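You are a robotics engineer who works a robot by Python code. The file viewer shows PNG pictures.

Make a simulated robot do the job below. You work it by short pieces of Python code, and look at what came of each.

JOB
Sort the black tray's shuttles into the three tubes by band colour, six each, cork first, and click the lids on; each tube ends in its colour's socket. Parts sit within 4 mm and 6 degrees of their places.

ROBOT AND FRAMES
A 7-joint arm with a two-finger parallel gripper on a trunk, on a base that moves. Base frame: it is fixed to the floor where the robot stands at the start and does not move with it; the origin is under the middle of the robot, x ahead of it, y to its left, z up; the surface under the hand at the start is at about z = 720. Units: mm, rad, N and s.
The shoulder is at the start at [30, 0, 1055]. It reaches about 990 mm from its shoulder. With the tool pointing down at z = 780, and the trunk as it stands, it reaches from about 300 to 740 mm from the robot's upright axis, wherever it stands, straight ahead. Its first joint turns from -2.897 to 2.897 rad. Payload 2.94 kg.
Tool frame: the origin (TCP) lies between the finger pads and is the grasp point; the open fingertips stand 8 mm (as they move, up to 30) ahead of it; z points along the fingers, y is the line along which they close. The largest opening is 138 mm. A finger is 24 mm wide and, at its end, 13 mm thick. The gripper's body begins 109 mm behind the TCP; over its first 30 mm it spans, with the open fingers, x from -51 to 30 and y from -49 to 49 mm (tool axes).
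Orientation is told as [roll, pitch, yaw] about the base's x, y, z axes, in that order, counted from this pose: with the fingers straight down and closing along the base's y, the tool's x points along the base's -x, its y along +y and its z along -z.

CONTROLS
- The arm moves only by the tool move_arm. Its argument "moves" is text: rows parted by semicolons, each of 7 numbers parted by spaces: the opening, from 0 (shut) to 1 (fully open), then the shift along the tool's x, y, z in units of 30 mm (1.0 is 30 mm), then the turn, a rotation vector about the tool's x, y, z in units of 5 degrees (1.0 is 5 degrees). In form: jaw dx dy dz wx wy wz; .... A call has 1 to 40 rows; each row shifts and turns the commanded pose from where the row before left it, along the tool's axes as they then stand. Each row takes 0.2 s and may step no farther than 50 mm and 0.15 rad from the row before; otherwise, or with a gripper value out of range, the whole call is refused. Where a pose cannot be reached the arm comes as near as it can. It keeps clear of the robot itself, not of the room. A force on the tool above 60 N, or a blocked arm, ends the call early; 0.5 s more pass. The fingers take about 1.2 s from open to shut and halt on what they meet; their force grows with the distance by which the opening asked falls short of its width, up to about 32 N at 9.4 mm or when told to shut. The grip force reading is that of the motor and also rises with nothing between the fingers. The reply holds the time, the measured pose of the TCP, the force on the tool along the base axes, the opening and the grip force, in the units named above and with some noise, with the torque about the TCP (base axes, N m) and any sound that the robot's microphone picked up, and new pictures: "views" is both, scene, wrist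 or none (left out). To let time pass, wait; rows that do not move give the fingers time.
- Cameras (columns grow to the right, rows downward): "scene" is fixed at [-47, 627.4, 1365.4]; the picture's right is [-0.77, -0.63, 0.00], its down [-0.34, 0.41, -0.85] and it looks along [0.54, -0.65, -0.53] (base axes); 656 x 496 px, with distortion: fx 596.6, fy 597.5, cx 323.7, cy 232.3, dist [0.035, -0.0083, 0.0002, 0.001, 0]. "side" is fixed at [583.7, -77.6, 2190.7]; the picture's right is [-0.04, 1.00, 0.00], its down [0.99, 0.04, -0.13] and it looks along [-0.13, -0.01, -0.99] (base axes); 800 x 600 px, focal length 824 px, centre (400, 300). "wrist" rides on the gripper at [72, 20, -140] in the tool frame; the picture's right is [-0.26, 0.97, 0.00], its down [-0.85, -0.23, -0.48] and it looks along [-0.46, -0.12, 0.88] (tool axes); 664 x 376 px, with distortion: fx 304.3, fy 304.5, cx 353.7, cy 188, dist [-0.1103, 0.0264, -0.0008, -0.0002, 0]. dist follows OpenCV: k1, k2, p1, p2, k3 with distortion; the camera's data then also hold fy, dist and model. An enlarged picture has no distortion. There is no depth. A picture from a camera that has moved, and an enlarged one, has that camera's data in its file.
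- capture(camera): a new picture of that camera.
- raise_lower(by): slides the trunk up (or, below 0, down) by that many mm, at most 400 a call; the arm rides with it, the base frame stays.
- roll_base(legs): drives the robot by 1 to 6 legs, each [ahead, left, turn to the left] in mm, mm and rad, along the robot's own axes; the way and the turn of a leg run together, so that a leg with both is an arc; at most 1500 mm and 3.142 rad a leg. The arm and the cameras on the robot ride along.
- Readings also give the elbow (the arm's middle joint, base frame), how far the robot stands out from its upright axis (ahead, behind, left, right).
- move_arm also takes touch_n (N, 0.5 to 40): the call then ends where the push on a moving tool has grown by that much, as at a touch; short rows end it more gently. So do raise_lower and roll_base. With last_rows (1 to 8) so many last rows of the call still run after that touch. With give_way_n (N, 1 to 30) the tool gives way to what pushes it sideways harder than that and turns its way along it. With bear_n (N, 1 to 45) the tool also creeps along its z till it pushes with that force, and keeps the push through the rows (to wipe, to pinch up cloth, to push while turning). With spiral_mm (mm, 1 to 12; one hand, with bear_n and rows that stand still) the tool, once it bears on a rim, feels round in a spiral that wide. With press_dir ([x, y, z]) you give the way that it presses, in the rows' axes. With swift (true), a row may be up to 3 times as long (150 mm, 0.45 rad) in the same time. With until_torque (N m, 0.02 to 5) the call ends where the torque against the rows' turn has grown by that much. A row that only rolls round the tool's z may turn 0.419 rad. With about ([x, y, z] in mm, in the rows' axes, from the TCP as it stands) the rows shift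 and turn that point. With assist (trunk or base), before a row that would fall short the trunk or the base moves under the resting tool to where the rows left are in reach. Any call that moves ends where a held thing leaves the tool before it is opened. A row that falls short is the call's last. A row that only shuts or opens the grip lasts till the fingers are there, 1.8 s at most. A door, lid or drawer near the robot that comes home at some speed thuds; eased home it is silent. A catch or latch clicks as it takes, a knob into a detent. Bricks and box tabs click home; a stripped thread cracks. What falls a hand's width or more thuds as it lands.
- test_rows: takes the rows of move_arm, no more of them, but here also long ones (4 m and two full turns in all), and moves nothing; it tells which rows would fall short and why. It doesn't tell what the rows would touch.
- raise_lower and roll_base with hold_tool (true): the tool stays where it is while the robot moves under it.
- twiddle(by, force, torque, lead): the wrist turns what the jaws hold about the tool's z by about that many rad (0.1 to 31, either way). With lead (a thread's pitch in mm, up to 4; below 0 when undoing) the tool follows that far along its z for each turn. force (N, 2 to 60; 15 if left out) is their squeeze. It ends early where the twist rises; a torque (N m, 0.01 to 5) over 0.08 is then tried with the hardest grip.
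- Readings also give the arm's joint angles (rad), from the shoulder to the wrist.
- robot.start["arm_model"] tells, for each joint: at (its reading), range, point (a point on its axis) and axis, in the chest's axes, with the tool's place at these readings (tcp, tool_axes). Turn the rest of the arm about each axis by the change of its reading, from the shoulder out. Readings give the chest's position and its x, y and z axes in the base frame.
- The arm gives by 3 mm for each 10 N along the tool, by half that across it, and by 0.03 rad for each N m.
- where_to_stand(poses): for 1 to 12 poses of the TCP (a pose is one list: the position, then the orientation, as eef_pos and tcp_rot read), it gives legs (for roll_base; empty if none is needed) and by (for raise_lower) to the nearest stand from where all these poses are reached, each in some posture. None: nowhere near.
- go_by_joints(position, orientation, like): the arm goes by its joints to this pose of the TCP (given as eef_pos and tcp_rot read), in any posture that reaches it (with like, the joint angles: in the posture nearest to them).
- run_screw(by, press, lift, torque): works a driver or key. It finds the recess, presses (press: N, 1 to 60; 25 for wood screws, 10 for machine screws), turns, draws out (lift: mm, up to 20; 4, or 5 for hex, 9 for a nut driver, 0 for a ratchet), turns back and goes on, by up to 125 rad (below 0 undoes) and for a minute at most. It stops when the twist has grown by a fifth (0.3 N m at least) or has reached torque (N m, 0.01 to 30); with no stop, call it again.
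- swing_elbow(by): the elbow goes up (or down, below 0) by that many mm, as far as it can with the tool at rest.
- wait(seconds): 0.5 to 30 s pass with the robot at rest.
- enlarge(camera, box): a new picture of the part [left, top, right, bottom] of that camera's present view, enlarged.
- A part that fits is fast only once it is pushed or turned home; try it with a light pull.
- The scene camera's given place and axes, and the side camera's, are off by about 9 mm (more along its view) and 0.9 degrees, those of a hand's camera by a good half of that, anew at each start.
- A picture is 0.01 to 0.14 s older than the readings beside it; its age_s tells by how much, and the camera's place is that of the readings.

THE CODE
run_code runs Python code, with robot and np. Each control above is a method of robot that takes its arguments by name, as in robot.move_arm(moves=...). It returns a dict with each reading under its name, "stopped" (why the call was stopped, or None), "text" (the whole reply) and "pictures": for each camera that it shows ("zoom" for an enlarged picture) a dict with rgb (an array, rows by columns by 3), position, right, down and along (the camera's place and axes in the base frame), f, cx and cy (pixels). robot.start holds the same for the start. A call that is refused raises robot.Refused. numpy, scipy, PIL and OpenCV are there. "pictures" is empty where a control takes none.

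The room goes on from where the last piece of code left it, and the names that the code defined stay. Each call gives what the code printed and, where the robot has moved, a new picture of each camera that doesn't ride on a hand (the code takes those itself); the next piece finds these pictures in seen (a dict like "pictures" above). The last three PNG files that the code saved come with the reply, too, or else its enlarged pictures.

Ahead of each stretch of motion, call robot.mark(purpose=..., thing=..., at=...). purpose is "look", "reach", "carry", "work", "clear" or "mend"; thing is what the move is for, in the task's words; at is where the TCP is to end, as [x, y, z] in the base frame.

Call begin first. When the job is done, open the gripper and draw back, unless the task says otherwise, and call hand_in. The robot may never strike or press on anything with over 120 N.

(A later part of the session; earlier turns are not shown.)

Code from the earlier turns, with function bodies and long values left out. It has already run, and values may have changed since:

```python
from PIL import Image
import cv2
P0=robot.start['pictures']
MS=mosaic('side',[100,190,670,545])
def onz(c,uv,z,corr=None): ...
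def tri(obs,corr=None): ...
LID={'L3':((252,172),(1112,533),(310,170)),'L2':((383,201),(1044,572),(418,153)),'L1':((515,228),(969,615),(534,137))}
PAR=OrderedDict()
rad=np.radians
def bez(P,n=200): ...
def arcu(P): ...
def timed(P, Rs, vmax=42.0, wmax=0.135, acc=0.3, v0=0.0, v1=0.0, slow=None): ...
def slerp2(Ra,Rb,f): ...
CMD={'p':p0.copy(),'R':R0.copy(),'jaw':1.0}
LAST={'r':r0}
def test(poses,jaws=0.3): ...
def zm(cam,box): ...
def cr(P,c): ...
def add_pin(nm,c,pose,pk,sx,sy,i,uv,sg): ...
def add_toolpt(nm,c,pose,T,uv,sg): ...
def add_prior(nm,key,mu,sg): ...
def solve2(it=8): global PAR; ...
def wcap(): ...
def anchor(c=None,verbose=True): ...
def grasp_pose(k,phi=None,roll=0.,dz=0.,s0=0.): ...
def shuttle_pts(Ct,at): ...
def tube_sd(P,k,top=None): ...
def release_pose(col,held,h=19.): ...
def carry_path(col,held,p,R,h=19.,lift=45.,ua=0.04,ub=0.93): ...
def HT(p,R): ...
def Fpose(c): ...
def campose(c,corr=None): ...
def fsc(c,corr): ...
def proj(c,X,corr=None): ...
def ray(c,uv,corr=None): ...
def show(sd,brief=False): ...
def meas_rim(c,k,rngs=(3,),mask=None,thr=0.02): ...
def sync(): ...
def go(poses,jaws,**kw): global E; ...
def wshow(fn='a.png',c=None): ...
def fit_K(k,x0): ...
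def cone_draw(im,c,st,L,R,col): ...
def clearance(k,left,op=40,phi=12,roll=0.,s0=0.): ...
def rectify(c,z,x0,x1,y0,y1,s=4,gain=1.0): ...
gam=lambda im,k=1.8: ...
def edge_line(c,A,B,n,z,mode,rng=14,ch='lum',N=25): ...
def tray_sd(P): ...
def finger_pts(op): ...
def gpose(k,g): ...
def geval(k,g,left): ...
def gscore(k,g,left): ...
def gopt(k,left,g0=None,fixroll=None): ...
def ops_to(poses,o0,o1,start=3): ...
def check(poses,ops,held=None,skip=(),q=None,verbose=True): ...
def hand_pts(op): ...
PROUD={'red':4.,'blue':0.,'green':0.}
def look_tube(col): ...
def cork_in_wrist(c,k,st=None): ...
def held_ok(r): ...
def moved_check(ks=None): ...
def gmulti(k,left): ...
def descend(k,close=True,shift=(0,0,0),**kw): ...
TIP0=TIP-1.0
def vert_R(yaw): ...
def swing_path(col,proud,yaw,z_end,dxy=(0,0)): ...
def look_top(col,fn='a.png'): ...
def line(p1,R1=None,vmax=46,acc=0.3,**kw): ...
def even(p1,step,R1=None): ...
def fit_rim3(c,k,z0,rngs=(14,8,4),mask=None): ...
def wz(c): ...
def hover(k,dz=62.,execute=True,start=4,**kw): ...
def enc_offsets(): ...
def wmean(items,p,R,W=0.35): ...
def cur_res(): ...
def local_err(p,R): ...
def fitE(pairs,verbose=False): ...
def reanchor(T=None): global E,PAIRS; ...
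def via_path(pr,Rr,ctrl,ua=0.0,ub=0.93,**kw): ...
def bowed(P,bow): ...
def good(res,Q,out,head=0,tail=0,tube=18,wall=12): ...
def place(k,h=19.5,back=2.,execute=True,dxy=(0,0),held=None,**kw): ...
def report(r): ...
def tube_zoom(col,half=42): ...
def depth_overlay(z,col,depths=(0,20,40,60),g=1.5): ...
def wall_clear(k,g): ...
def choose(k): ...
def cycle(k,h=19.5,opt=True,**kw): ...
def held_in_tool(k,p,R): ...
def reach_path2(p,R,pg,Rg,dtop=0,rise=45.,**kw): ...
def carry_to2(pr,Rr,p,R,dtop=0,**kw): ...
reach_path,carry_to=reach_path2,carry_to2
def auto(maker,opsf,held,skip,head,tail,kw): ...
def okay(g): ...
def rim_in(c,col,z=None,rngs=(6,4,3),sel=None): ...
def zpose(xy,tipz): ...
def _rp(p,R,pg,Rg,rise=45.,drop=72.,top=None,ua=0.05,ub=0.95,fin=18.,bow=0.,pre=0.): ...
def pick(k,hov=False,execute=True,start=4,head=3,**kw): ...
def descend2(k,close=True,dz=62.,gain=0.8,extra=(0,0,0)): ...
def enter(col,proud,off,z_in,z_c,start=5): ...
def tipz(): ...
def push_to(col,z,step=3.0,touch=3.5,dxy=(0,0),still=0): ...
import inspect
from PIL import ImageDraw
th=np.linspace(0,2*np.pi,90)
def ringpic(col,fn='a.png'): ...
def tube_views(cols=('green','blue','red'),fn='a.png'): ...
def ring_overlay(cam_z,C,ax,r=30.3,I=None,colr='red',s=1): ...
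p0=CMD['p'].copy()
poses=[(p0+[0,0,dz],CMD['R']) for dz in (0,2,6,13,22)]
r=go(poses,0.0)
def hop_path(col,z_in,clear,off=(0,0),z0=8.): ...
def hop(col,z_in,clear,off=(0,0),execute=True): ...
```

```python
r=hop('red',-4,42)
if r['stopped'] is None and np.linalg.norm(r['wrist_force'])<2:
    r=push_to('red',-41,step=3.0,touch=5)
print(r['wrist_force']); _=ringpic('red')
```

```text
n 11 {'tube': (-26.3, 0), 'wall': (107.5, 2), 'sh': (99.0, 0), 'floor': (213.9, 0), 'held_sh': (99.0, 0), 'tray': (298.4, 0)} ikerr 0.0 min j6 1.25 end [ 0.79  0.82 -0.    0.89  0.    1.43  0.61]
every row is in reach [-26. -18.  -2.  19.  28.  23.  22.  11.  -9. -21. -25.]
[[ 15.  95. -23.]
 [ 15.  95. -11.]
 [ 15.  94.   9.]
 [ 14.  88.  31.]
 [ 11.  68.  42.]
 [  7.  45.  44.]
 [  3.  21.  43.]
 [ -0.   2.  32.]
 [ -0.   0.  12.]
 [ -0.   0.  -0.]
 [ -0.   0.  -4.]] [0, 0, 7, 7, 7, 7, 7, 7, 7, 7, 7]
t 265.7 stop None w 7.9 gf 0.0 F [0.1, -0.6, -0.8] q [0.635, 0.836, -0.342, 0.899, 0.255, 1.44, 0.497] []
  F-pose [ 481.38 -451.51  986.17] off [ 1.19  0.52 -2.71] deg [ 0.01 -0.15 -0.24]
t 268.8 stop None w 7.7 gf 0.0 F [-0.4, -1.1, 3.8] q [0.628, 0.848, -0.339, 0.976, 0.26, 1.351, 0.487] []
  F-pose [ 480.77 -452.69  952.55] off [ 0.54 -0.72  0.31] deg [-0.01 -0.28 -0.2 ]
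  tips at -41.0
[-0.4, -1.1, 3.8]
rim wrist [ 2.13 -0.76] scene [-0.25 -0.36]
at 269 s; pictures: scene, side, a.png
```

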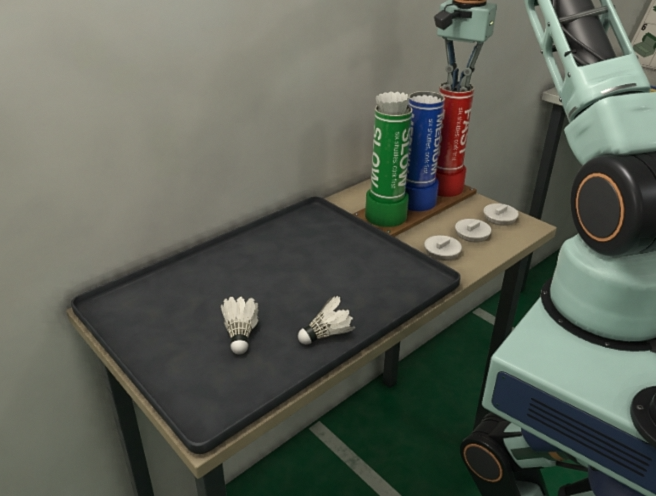

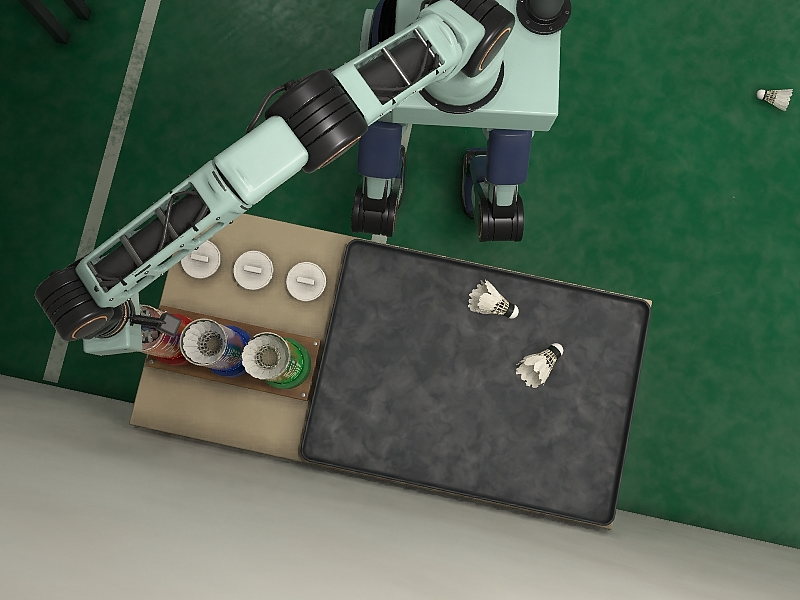

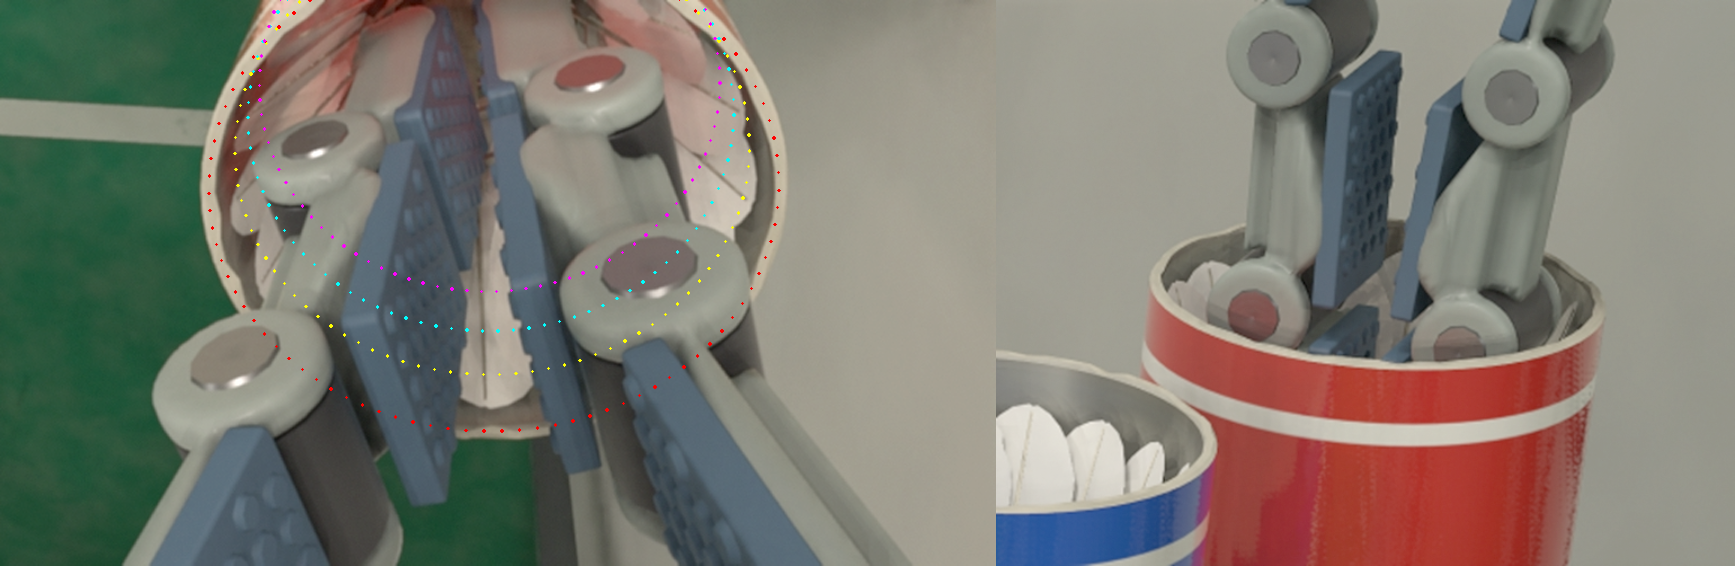

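```python
def ease_out(col):
    p0=CMD['p'].copy()
    robot.mark(purpose='clear',thing='%s tube'%col,at=(p0+[0,0,22]).round().tolist())
    r=go([(p0+[0,0,dz],CMD['R']) for dz in (0,2,6,13,22)],0.0); print(tipz()); return r
r=ease_out('red'); _=ringpic('red'); PROUD['red']=0.
hop('green',0,46,off=(1.2,-0.6),execute=False)
```

```text
t 270.5 stop None w 0.0 gf 8.7 F [-0.3, 1.0, 0.0] q [0.637, 0.848, -0.339, 0.915, 0.257, 1.419, 0.496] []
  F-pose [ 480.32 -452.14  974.99] off [ 0.1  -0.17  0.74] deg [ 0.29  0.08 -0.19]
-19.04884945281549
rim wrist [ 1.92 -2.21] scene [-0.23  0.31]
n 15 {'tube': (-25.3, 14), 'wall': (106.4, 12), 'sh': (99.0, 0), 'floor': (222.0, 0), 'held_sh': (99.0, 0), 'tray': (303.3, 0)} ikerr 0.0 min j6 1.23 end [ 0.5   0.52  0.01  1.39 -0.    1.23  0.9 ]
every row is in reach [-18. -11.   5.  23.  37.  43.  46.  45.  28.  22.  19.   9. -10. -22. -25.]
[[ -31. -188.  -15.]
 [ -31. -188.   -4.]
 [ -31. -188.   15.]
 [ -29. -176.   34.]
 [ -26. -155.   42.]
 [ -22. -133.   46.]
 [ -18. -111.   47.]
 [ -14.  -88.   48.]
 [ -10.  -66.   48.]
 [  -7.  -43.   47.]
 [  -3.  -21.   44.]
 [   1.   -2.   34.]
 [   1.   -1.   15.]
 [   1.   -1.    3.]
 [   1.   -1.   -0.]] [0, 0, 7, 7, 7, 7, 7, 7, 7, 7, 7, 7, 7, 7, 7]
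at 271 s; pictures: scene, side, a.png
```

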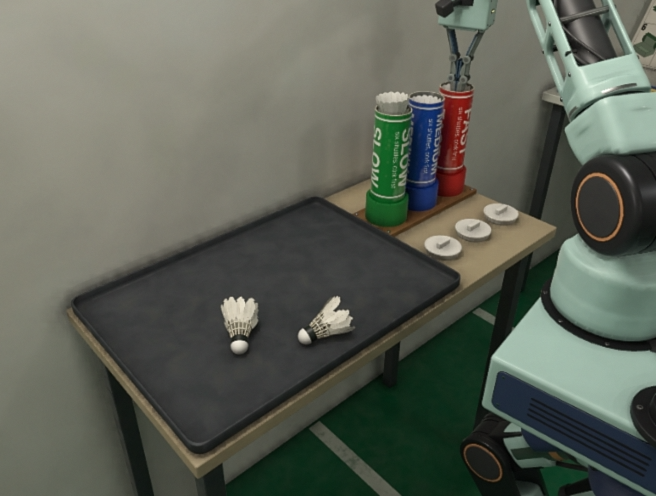

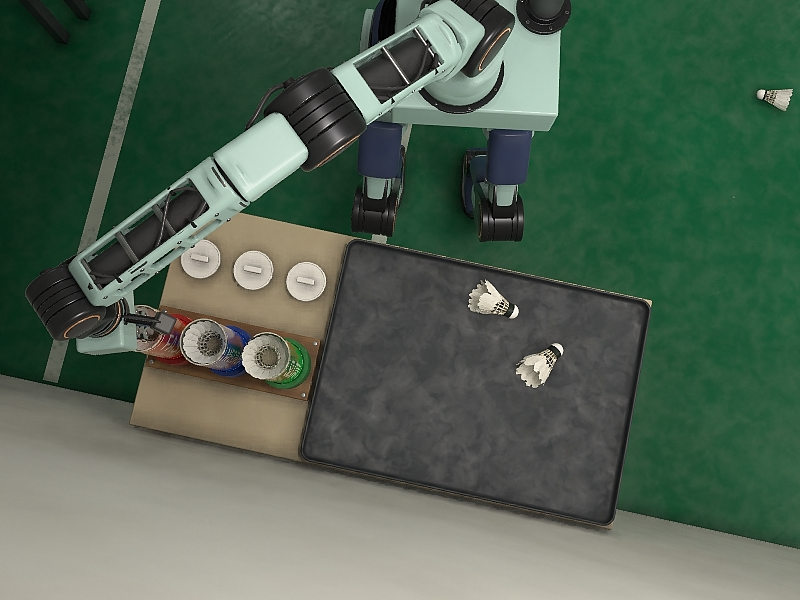

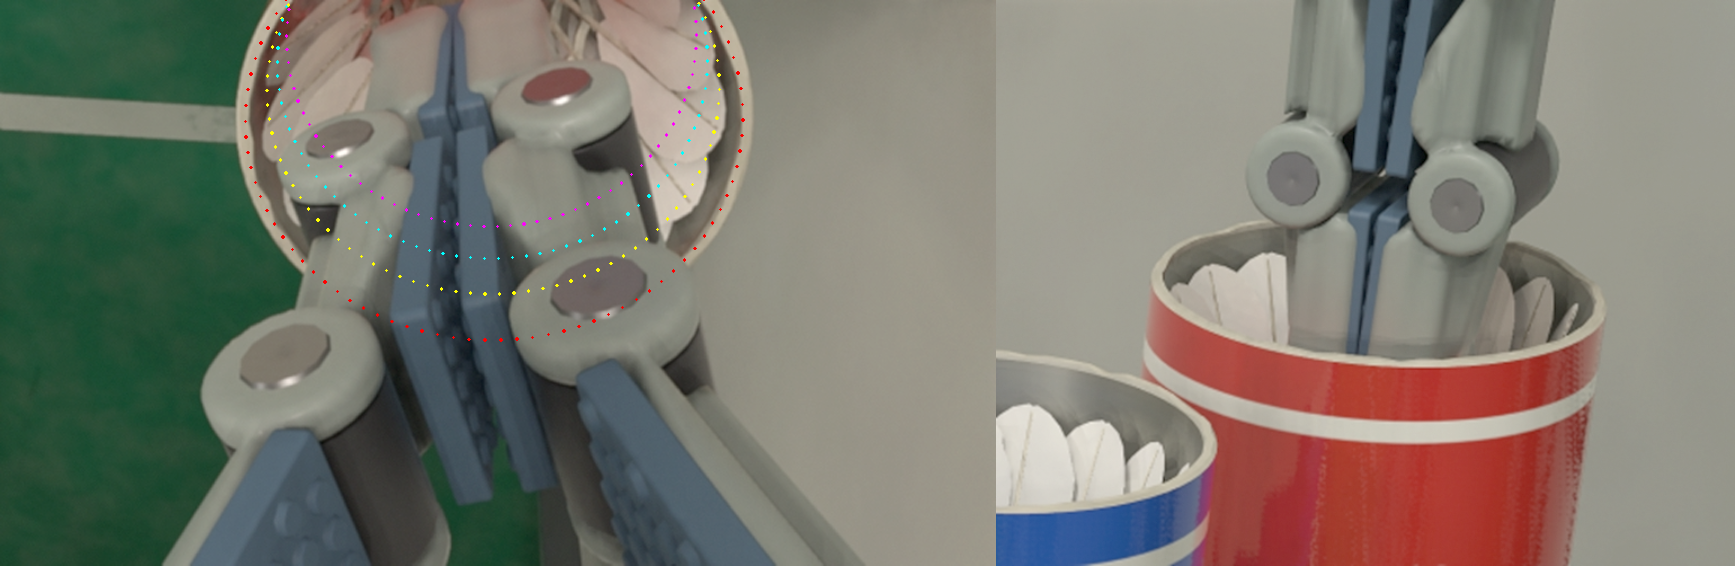

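```python
r=hop('green',0,46,off=(1.2,-0.6))
if r['stopped'] is None and np.linalg.norm(r['wrist_force'])<2:
    r=push_to('green',-41,step=3.0,touch=5,dxy=(-1.2,0.6))
print(r['wrist_force']); _=ringpic('green')
```

```text
n 15 {'tube': (-25.3, 14), 'wall': (106.4, 12), 'sh': (99.0, 0), 'floor': (222.0, 0), 'held_sh': (99.0, 0), 'tray': (303.3, 0)} ikerr 0.0 min j6 1.23 end [ 0.5   0.52  0.01  1.39 -0.    1.23  0.9 ]
every row is in reach [-18. -11.   5.  23.  37.  43.  46.  45.  28.  22.  19.   9. -10. -22. -25.]
[[ -31. -188.  -15.]
 [ -31. -188.   -4.]
 [ -31. -188.   15.]
 [ -29. -176.   34.]
 [ -26. -155.   42.]
 [ -22. -133.   46.]
 [ -18. -111.   47.]
 [ -14.  -88.   48.]
 [ -10.  -66.   48.]
 [  -7.  -43.   47.]
 [  -3.  -21.   44.]
 [   1.   -2.   34.]
 [   1.   -1.   15.]
 [   1.   -1.    3.]
 [   1.   -1.   -0.]] [0, 0, 7, 7, 7, 7, 7, 7, 7, 7, 7, 7, 7, 7, 7]
t 274.0 stop None w 8.0 gf 0.1 F [0.4, 0.2, 0.3] q [0.281, 0.541, -0.33, 1.388, 0.178, 1.244, 0.77] []
  F-pose [ 512.16 -264.6   990.69] off [-0.18 -0.52 -2.2 ] deg [0.24 0.03 0.23]
t 277.3 stop None w 7.7 gf 0.1 F [0.4, -0.1, 2.2] q [0.281, 0.571, -0.323, 1.459, 0.19, 1.145, 0.759] []
  F-pose [ 511.1  -264.31  952.85] off [-0.01 -0.79  0.6 ] deg [ 0.18 -0.01  0.32]
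  tips at -41.0
[0.4, -0.1, 2.2]
rim wrist [ 0.25 -1.12] scene [-0.32  0.01]
at 277 s; pictures: scene, side, a.png
```

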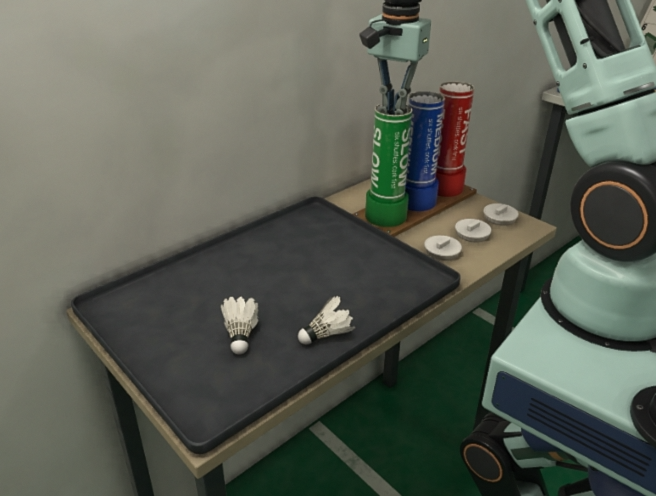

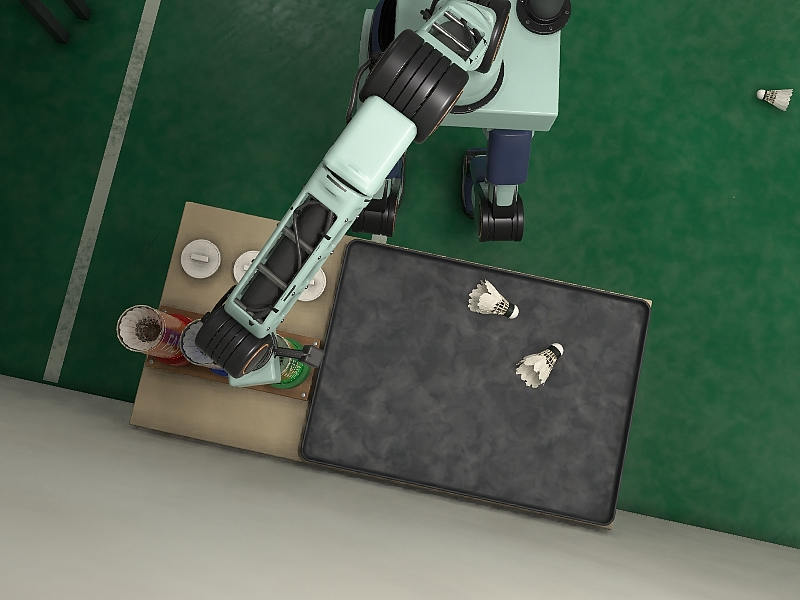

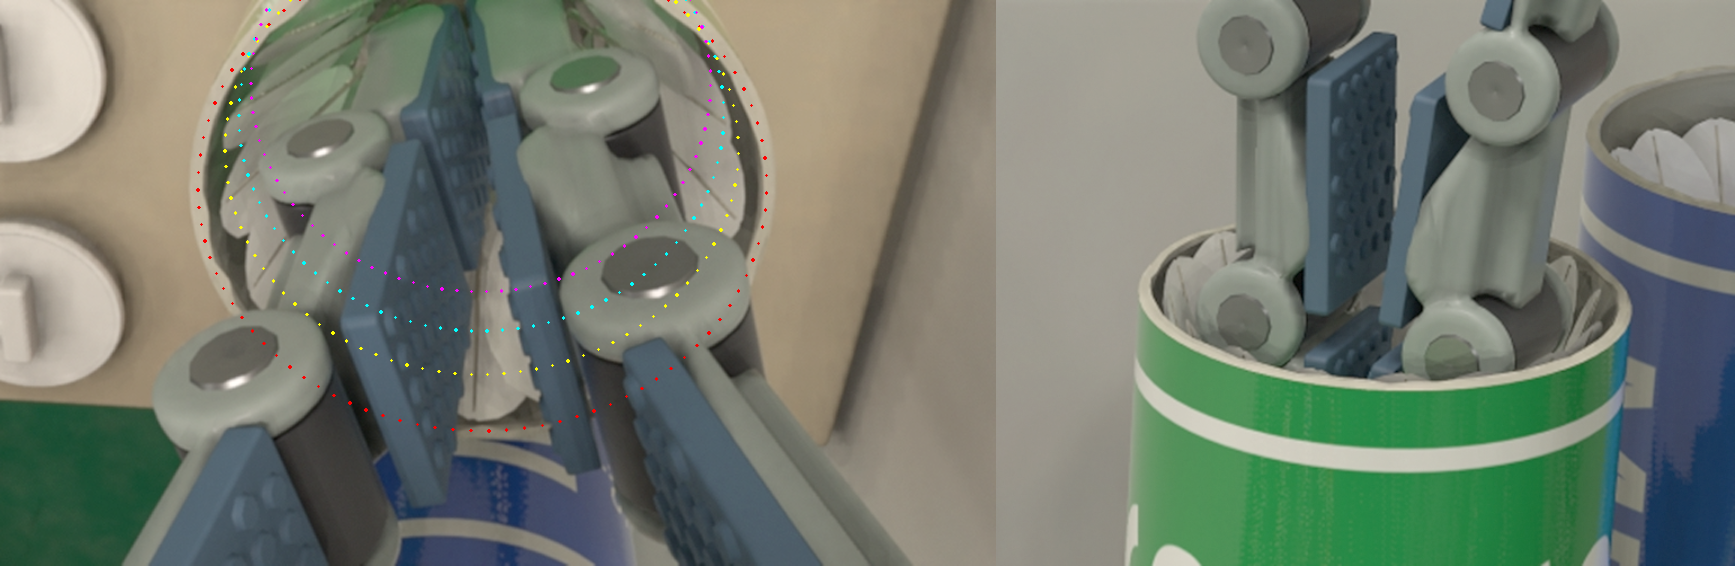

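```python
r=ease_out('green'); _=ringpic('green'); PROUD['green']=1.
print(LID); print({k:v for k,v in PAR.items()})
```

```text
t 278.9 stop None w 0.1 gf 7.5 F [-1.1, -1.3, 0.5] q [0.279, 0.552, -0.328, 1.426, 0.183, 1.196, 0.764] []
  F-pose [ 510.72 -263.86  974.92] off [-0.39 -0.34  0.68] deg [0.27 0.04 0.21]
-19.00580891563277
rim wrist [ 0.4  -2.16] scene [-0.05  0.15]
{'L3': ((252, 172), (1112, 533), (310, 170)), 'L2': ((383, 201), (1044, 572), (418, 153)), 'L1': ((515, 228), (969, 615), (534, 137))}
{'c_side': array([ 4.82, -2.7 ,  9.29, -0.  , -0.01,  0.01,  0.  , -0.  ,  0.  ]), 'c_scene': array([ -5.62,  10.45, -21.7 ,  -0.  ,  -0.01,   0.  ,  -0.  ,  -0.  ,  -0.  ]), 'c_wrist': array([ 0.28, -0.48,  2.58, -0.  , -0.  ,  0.  ,  0.  ,  0.  ,  0.  ]), 'G': array([ 12.75,  13.03,   1.01,  12.19,   0.24, 740.27]), 'B1': array([328.16, -80.46,   2.22]), 'R1': array([349.32,  17.15,   2.13]), 'B2': array([389.61, 157.49,  -1.72]), 'R2': array([383.33, 276.49,  -2.46]), 'G1': array([417.76, -98.88,   2.24]), 'B3': array([439.21,   5.54,   2.01]), 'R3': array([474.4 , 112.07,   1.61]), 'B4': array([498.09, 320.64,   1.71]), 'G2': array([ 508.32, -114.64,    2.34]), 'B5': array([540.39,   1.62,   1.73]), 'G3': array([534.12,  82.97,   2.56]), 'R4': array([564.52, 198.13,   2.08]), 'R5': array([592.94, 305.44,   1.82]), 'G4': array([ 615.61, -117.37,    1.84]), 'B6': array([618.5 , -18.13,   2.13]), 'R6': array([643.46,  80.17,   1.91]), 'G5': array([656.55, 182.14,   1.96]), 'G6': array([694.41, 286.89,   1.53]), 'green': array([ 511.55, -263.52]), 'blue': array([ 496.31, -357.75]), 'red': array([ 480.67, -452.24]), 'tz': array([967.52,  33.72]), 'lz': array([735.57,  35.39]), 'L3': array([ 333.37, -429.14]), 'L2': array([ 348.56, -334.5 ]), 'L1': array([ 363.6 , -239.78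]), 'pinx': array([13.38]), 'off': array([-1.06,  0.56]), 'pin138': array([ 83.78, -71.91,  82.7 , -31.96]), 'pin42': array([ 35.52, -50.63,  34.42, -10.77]), 'pin26': array([ 27.31, -50.59,  26.33, -10.78])}
at 279 s; pictures: scene, side, a.png
```

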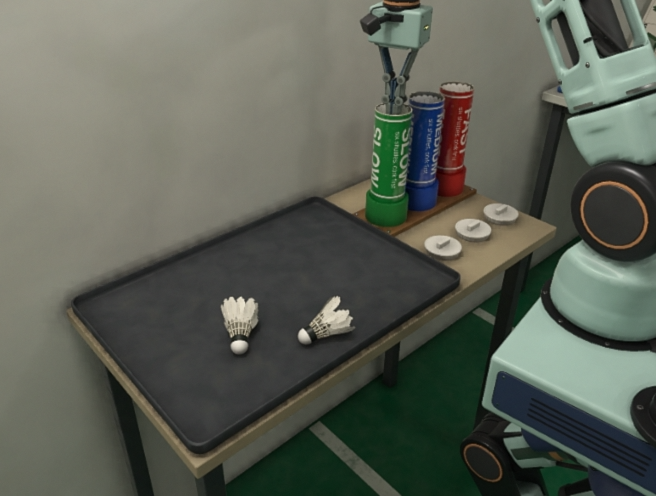

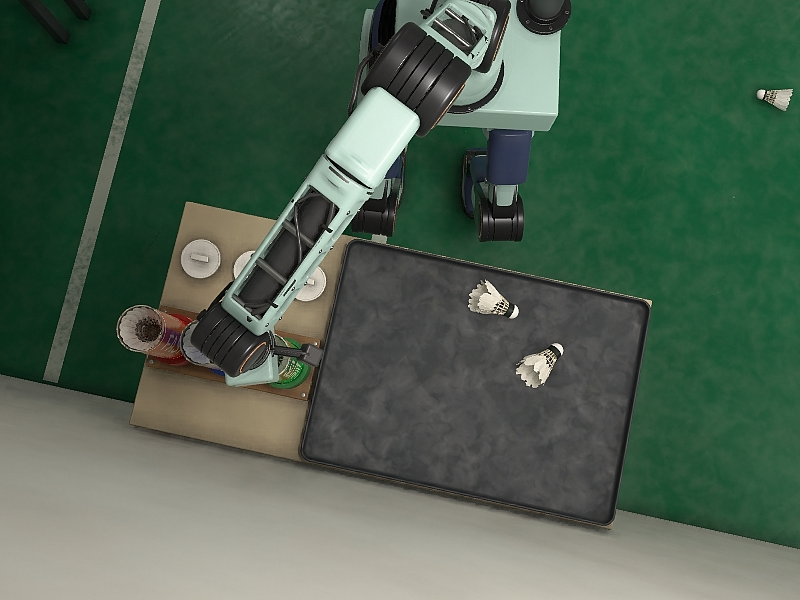

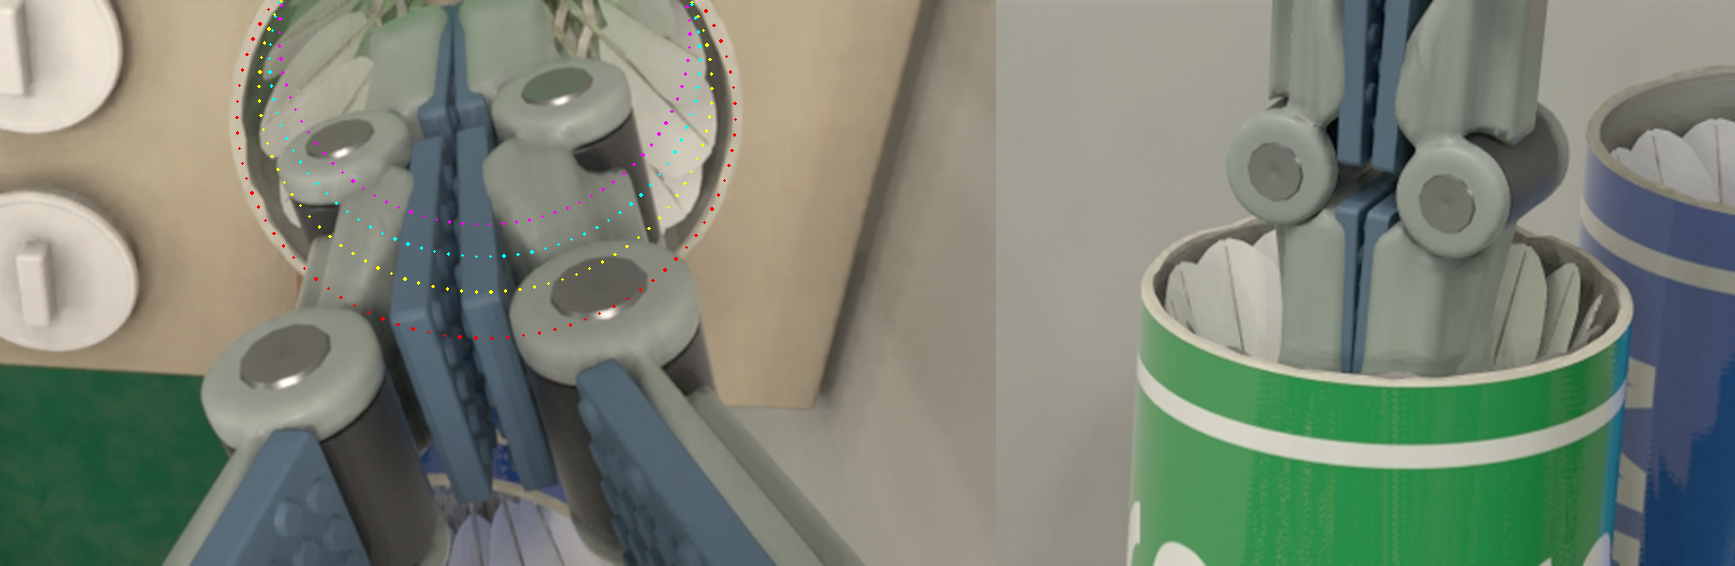

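```python
LZ={}
rows=[]
for L in ('L1','L2','L3'):
    C3=np.r_[PAR[L],736]
    uv=proj(dict(P0['scene'],cam='scene'),C3); zc=zm('scene',[uv[0]-28,uv[1]-22,uv[0]+28,uv[1]+20])
    uv=proj(LAST['c'],C3); zw=zm('wrist',[uv[0]-60,uv[1]-34,uv[0]+60,uv[1]+34])
    LZ[L]=(zc,zw)
    rows.append(np.vstack([cv2.resize(zc['rgb'],(656,492)),cv2.resize(zw['rgb'],(656,372))]))
Image.fromarray(np.hstack(rows)).save('a.png')
print(type(MS), MS.keys() if isinstance(MS,dict) else len(MS))
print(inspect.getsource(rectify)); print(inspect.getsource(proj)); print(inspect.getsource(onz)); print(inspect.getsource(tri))
```

```text
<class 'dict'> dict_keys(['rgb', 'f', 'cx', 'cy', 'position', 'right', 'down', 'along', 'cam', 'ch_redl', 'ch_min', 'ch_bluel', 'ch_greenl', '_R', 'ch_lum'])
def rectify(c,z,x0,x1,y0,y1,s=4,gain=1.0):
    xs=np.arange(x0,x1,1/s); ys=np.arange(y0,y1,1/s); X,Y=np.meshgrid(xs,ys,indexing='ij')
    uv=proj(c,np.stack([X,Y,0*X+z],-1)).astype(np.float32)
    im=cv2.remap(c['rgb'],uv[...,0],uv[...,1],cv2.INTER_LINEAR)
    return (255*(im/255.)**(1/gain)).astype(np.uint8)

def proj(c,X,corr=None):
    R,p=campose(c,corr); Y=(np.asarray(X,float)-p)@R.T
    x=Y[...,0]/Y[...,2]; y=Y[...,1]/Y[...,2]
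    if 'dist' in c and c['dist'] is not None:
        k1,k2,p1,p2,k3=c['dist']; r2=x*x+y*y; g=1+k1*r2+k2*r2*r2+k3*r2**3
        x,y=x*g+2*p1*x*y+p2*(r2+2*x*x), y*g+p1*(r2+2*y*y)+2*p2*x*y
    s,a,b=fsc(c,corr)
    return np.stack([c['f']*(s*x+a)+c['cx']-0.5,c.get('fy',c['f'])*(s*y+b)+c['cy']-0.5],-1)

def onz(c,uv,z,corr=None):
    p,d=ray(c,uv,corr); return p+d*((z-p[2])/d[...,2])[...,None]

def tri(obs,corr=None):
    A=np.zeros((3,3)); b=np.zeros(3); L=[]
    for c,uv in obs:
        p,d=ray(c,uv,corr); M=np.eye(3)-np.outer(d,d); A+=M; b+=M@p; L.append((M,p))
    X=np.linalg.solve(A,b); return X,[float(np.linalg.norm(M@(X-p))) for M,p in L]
at 279 s; pictures: a.png
```

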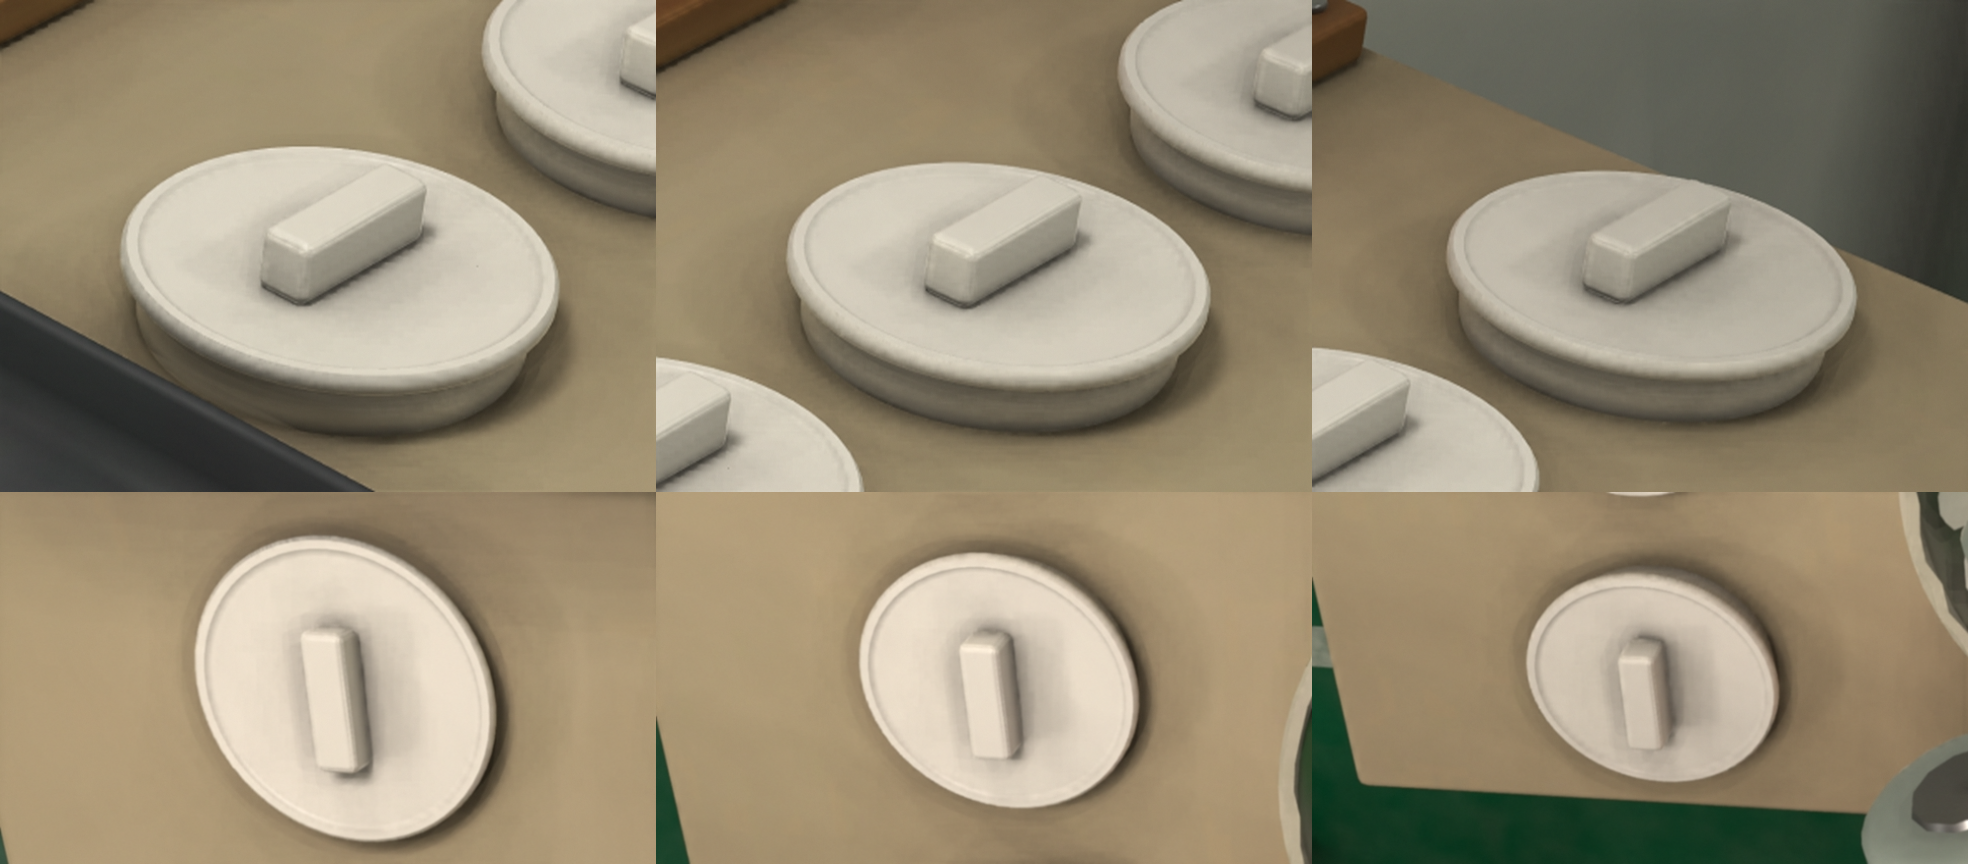

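```python
zc=LZ['L1'][0]; print(zc['rgb'].shape)
sy=zc['rgb'].shape[0]/492
def P_(x,y): return np.array([x,y*sy])
# tab corners in L1 scene zoom (sharp-corner estimates)
b1=onz(zc,P_(262,286),735.6); b2=onz(zc,P_(303,307),735.6); b3=onz(zc,P_(424,230),735.6)
print(b1,b2,b3,np.linalg.norm(b1-b2),np.linalg.norm(b3-b2),np.degrees(np.arctan2(*(b2-b3)[[1,0]])),(b1+b3)/2)
def lid_wire(cam,ctr,yaw,zt,Lt,Wt,Ht,rp,zb,s=2,gain=1.2):
    I=Image.fromarray(cv2.resize(gam(cam['rgb'],gain),None,fx=s,fy=s,interpolation=cv2.INTER_CUBIC)); d=ImageDraw.Draw(I)
    def pp(X): return tuple((proj(cam,X)+0.5)*s-0.5)
    for rr,z,colr in [(35.4,zt-1,'red'),(rp,zb,'cyan')]:
        for t in th:
            u=pp(np.r_[ctr+rr*np.array([np.cos(t),np.sin(t)]),z]); d.ellipse([u[0]-1.2,u[1]-1.2,u[0]+1.2,u[1]+1.2],fill=colr)
    a=np.array([np.cos(yaw),np.sin(yaw)]); b=np.array([-a[1],a[0]])
    cs=[ctr+a*Lt/2*i+b*Wt/2*j for i,j in ((1,1),(1,-1),(-1,-1),(-1,1))]
    for i in range(4):
        for z in (zt,zt+Ht): d.line([pp(np.r_[cs[i],z]),pp(np.r_[cs[(i+1)%4],z])],fill='blue')
        d.line([pp(np.r_[cs[i],zt]),pp(np.r_[cs[i],zt+Ht])],fill='blue')
    return np.array(I)
Image.fromarray(np.hstack([lid_wire(LZ[L][0],PAR[L],rad(81),735.6,34,10,9,32,723.5,s=1.0) for L in ('L1','L2','L3')])).save('a.png')
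Image.fromarray(lid_wire(LZ['L1'][0],PAR['L1'],rad(81),735.6,34,10,9,32,723.5,s=2)).save('b.png')
Image.fromarray(np.hstack([lid_wire(LZ[L][1],PAR[L],rad(81),735.6,34,10,9,32,723.5,s=1.0) for L in ('L1','L2','L3')])).save('c.png')
```

```text
(502, 656, 3)
[ 370.32 -226.33  735.6 ] [ 362.03 -225.06  735.6 ] [ 358.25 -258.18  735.6 ] 8.387985932647123 33.327877370668574 83.49486897977361 [ 364.29 -242.26  735.6 ]
at 279 s; pictures: a.png, b.png, c.png
```

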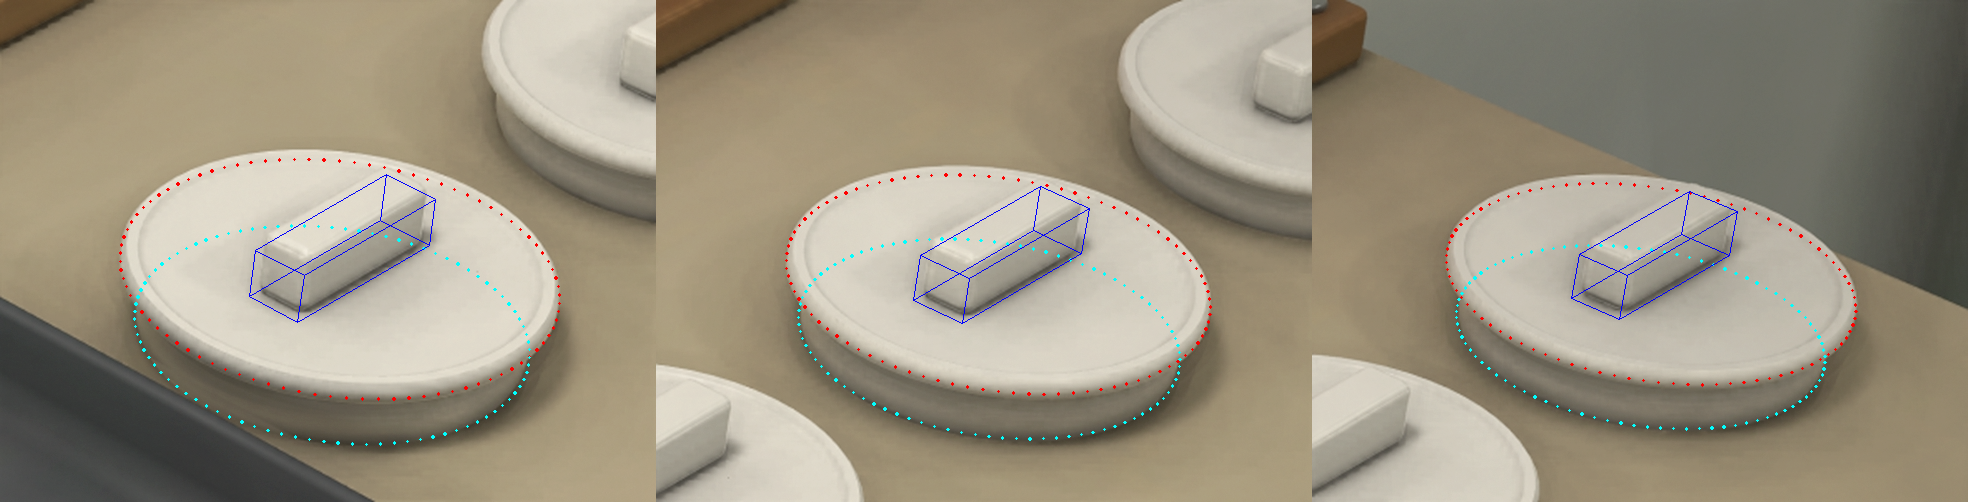

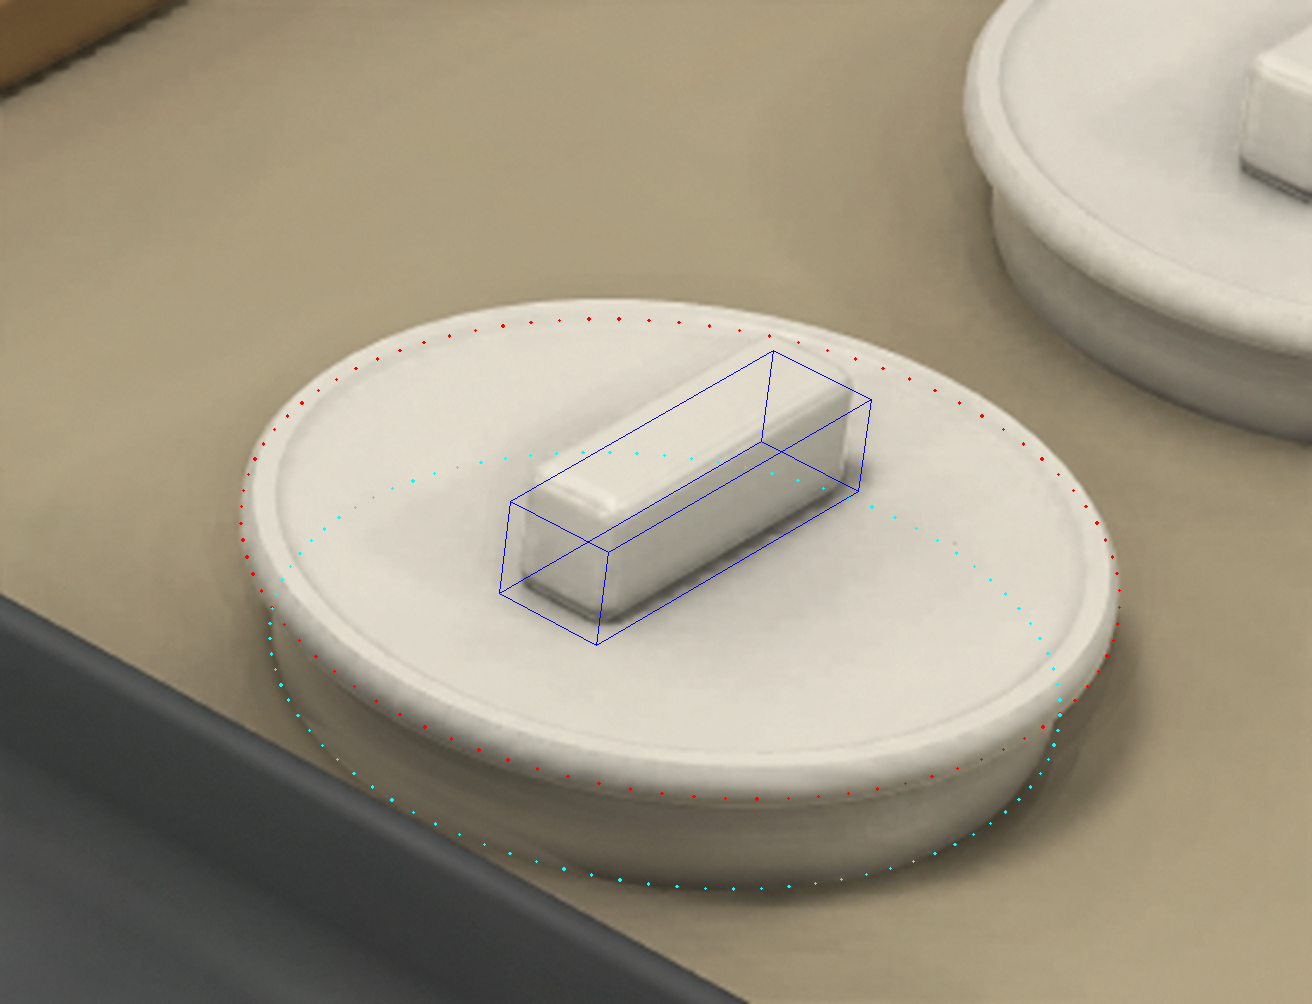

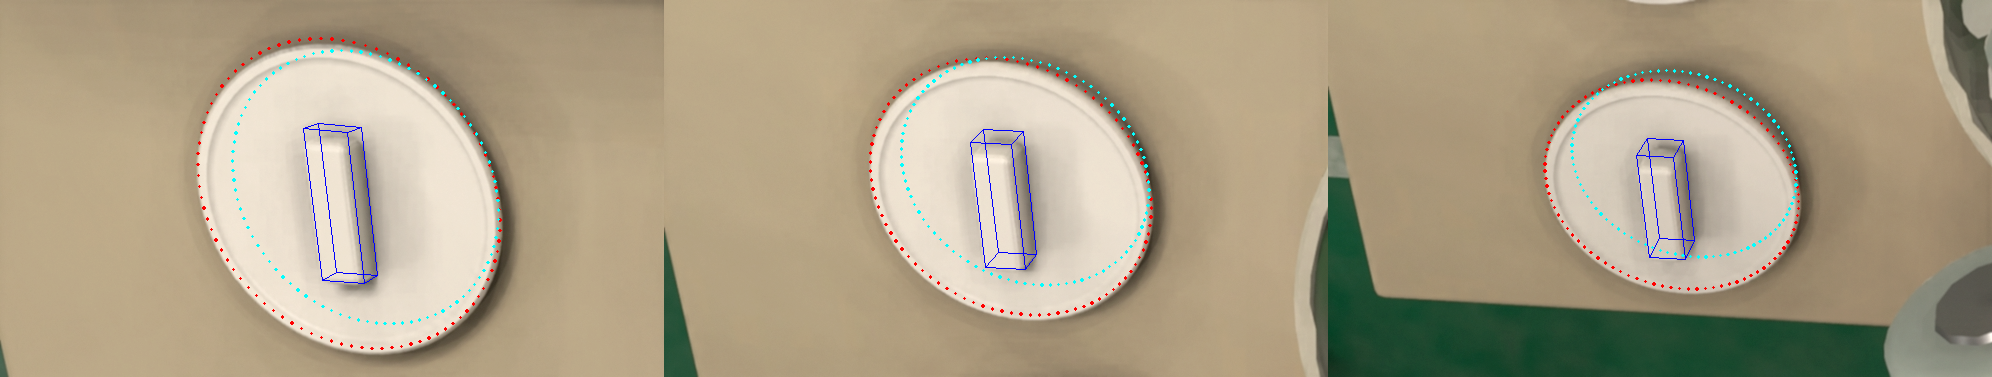

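```python
LIDZ=736.7; LYAW=rad(81.0); JL=5.2/138; OPL=30.
def lid_goal(L): return np.r_[PAR[L],LIDZ+1.4+26.6], vert_R(LYAW)
def lid_pick(L,execute=True,head=3,start=4,**kw):
    pg,Rg=lid_goal(L); le=local_err(pg,Rg); print(L,'target',pg,'local err',le)
    poses,ops,gd=auto(lambda **a:reach_path(CMD['p'],CMD['R'],pg-le,Rg,**a),lambda ps:ops_to(ps,CMD['jaw']*138,OPL,start=start),None,(),head,0,kw)
    tt=test(poses); print(' ',tt); res,Q,out=check(poses,ops)
    if not execute:
        for (p,R),o,t,q in zip(poses,ops,out['tube'],Q): print(p.round(),round(o),round(t),q[:7].round(2))
        return poses
    assert tt=='every row is in reach' and okay(gd)
    robot.mark(purpose='reach',thing='lid',at=pg.round().tolist())
    jaws=[o/138 for o in ops]
    r=go(poses+[poses[-1]]*2,jaws+[jaws[-1],JL]); print('  to target',LAST['F'][:3,3]-pg); return r
ps=lid_pick('L1',execute=False,pre=36.,rise=35.,head=6,start=5,drop=50.,fin=14.)
```

```text
L1 target [ 363.6  -239.78  764.7 ] local err [ 0.13  0.11 -0.07]
  plan {'bow': 0, 'dtop': 0} n 15 {'j2': 0.27, 'tube': 34.2, 'wall': 107.7, 'j6': 0.45, 'ik': 0.0, 'sh': 99.0, 'hs': 99.0}
  every row is in reach
n 15 {'tube': (-18.2, 0), 'wall': (107.7, 0), 'sh': (99.0, 0), 'floor': (10.7, 14), 'held_sh': (99.0, 0), 'tray': (58.8, 14)} ikerr 0.0 min j6 0.45 end [ 0.62  0.58 -0.01  2.11  0.01  0.45  1.1 ]
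[ 511. -264.  980.] 0 -18 [ 0.49  0.53 -0.02  1.42  0.01  1.19  0.89]
[ 511. -264.  996.] 0 -7 [ 0.49  0.51 -0.01  1.39  0.01  1.23  0.89]
[ 510. -263. 1019.] 0 12 [ 0.5   0.5  -0.01  1.36  0.    1.29  0.89]
[ 492. -260. 1036.] 0 32 [ 0.51  0.44 -0.01  1.4   0.    1.31  0.89]
[ 456. -255. 1026.] 0 32 [ 0.53  0.35 -0.01  1.56  0.01  1.23  0.9 ]
[ 422. -249.  998.] 30 19 [ 0.55  0.28 -0.02  1.73  0.    1.12  0.93]
[ 397. -245.  961.] 30 34 [ 0.58  0.27 -0.02  1.88  0.    1.    0.98]
[ 379. -242.  920.] 30 51 [ 0.59  0.29 -0.02  1.98  0.01  0.87  1.02]
[ 369. -241.  877.] 30 62 [ 0.6   0.34 -0.02  2.06  0.01  0.75  1.06]
[ 364. -240.  841.] 30 62 [ 0.61  0.41 -0.02  2.09  0.01  0.64  1.09]
[ 363. -240.  814.] 30 62 [ 0.61  0.46 -0.02  2.1   0.01  0.57  1.09]
[ 363. -240.  797.] 30 57 [ 0.61  0.5  -0.01  2.11  0.01  0.53  1.09]
[ 363. -240.  784.] 30 54 [ 0.62  0.54 -0.01  2.11  0.01  0.5   1.09]
[ 363. -240.  770.] 30 53 [ 0.62  0.57 -0.01  2.11  0.01  0.47  1.1 ]
[ 363. -240.  765.] 30 53 [ 0.62  0.58 -0.01  2.11  0.01  0.45  1.1 ]
at 279 s; pictures: scene, side
```

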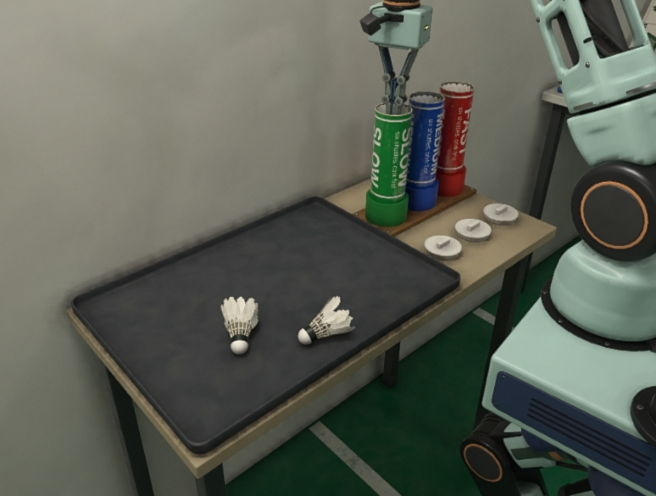

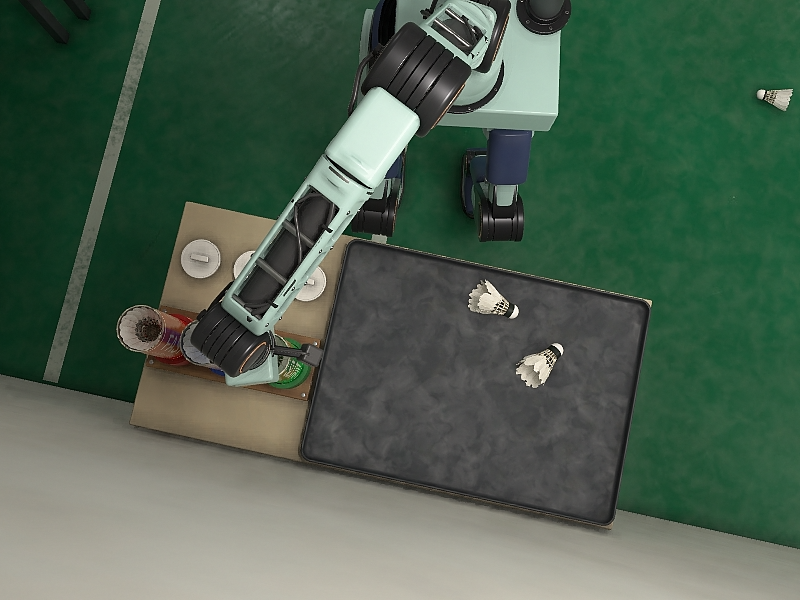

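```python
r=lid_pick('L1',pre=38.,rise=38.,head=6,start=6,drop=50.,fin=14.)
def look_lid(C3,fn='a.png'):
    uv=proj(dict(P0['scene'],cam='scene'),C3); zc=zm('scene',[uv[0]-36,uv[1]-30,uv[0]+36,uv[1]+24])
    zw=zm('wrist',[250,60,450,260-87])
    uv=proj(LAST['c'],C3); zw=zm('wrist',[uv[0]-125,max(uv[1]-75,0),uv[0]+125,max(uv[1]-75,0)+142])
    A=gam(zc['rgb'],1.3); B=gam(zw['rgb'],1.2); h=700
    Image.fromarray(np.hstack([cv2.resize(A,(int(A.shape[1]*h/A.shape[0]),h),interpolation=cv2.INTER_CUBIC),cv2.resize(B,(int(B.shape[1]*h/B.shape[0]*0.85),int(h)),interpolation=cv2.INTER_CUBIC)])).save(fn); return zc,zw
zc,zw=look_lid(np.r_[PAR['L1'],738])
```

```text
L1 target [ 363.6  -239.78  764.7 ] local err [ 0.13  0.11 -0.07]
  plan {'bow': 0, 'dtop': 0} n 15 {'j2': 0.26, 'tube': 35.7, 'wall': 107.7, 'j6': 0.45, 'ik': 0.0, 'sh': 99.0, 'hs': 99.0}
  every row is in reach
n 15 {'tube': (-18.2, 0), 'wall': (107.7, 0), 'sh': (99.0, 0), 'floor': (10.7, 14), 'held_sh': (99.0, 0), 'tray': (58.8, 14)} ikerr 0.0 min j6 0.45 end [ 0.62  0.58 -0.01  2.11  0.01  0.45  1.1 ]
t 283.4 stop None w 10.0 gf 15.9 F [0.16, -0.17, -0.09] q [0.374, 0.604, -0.293, 2.103, 0.356, 0.485, 0.794] []
  F-pose [ 362.33 -241.28  765.08] off [-1.15 -1.39  0.31] deg [0.05 0.08 0.05]
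  to target [-1.28 -1.5   0.38]
at 283 s; pictures: scene, side, a.png
```

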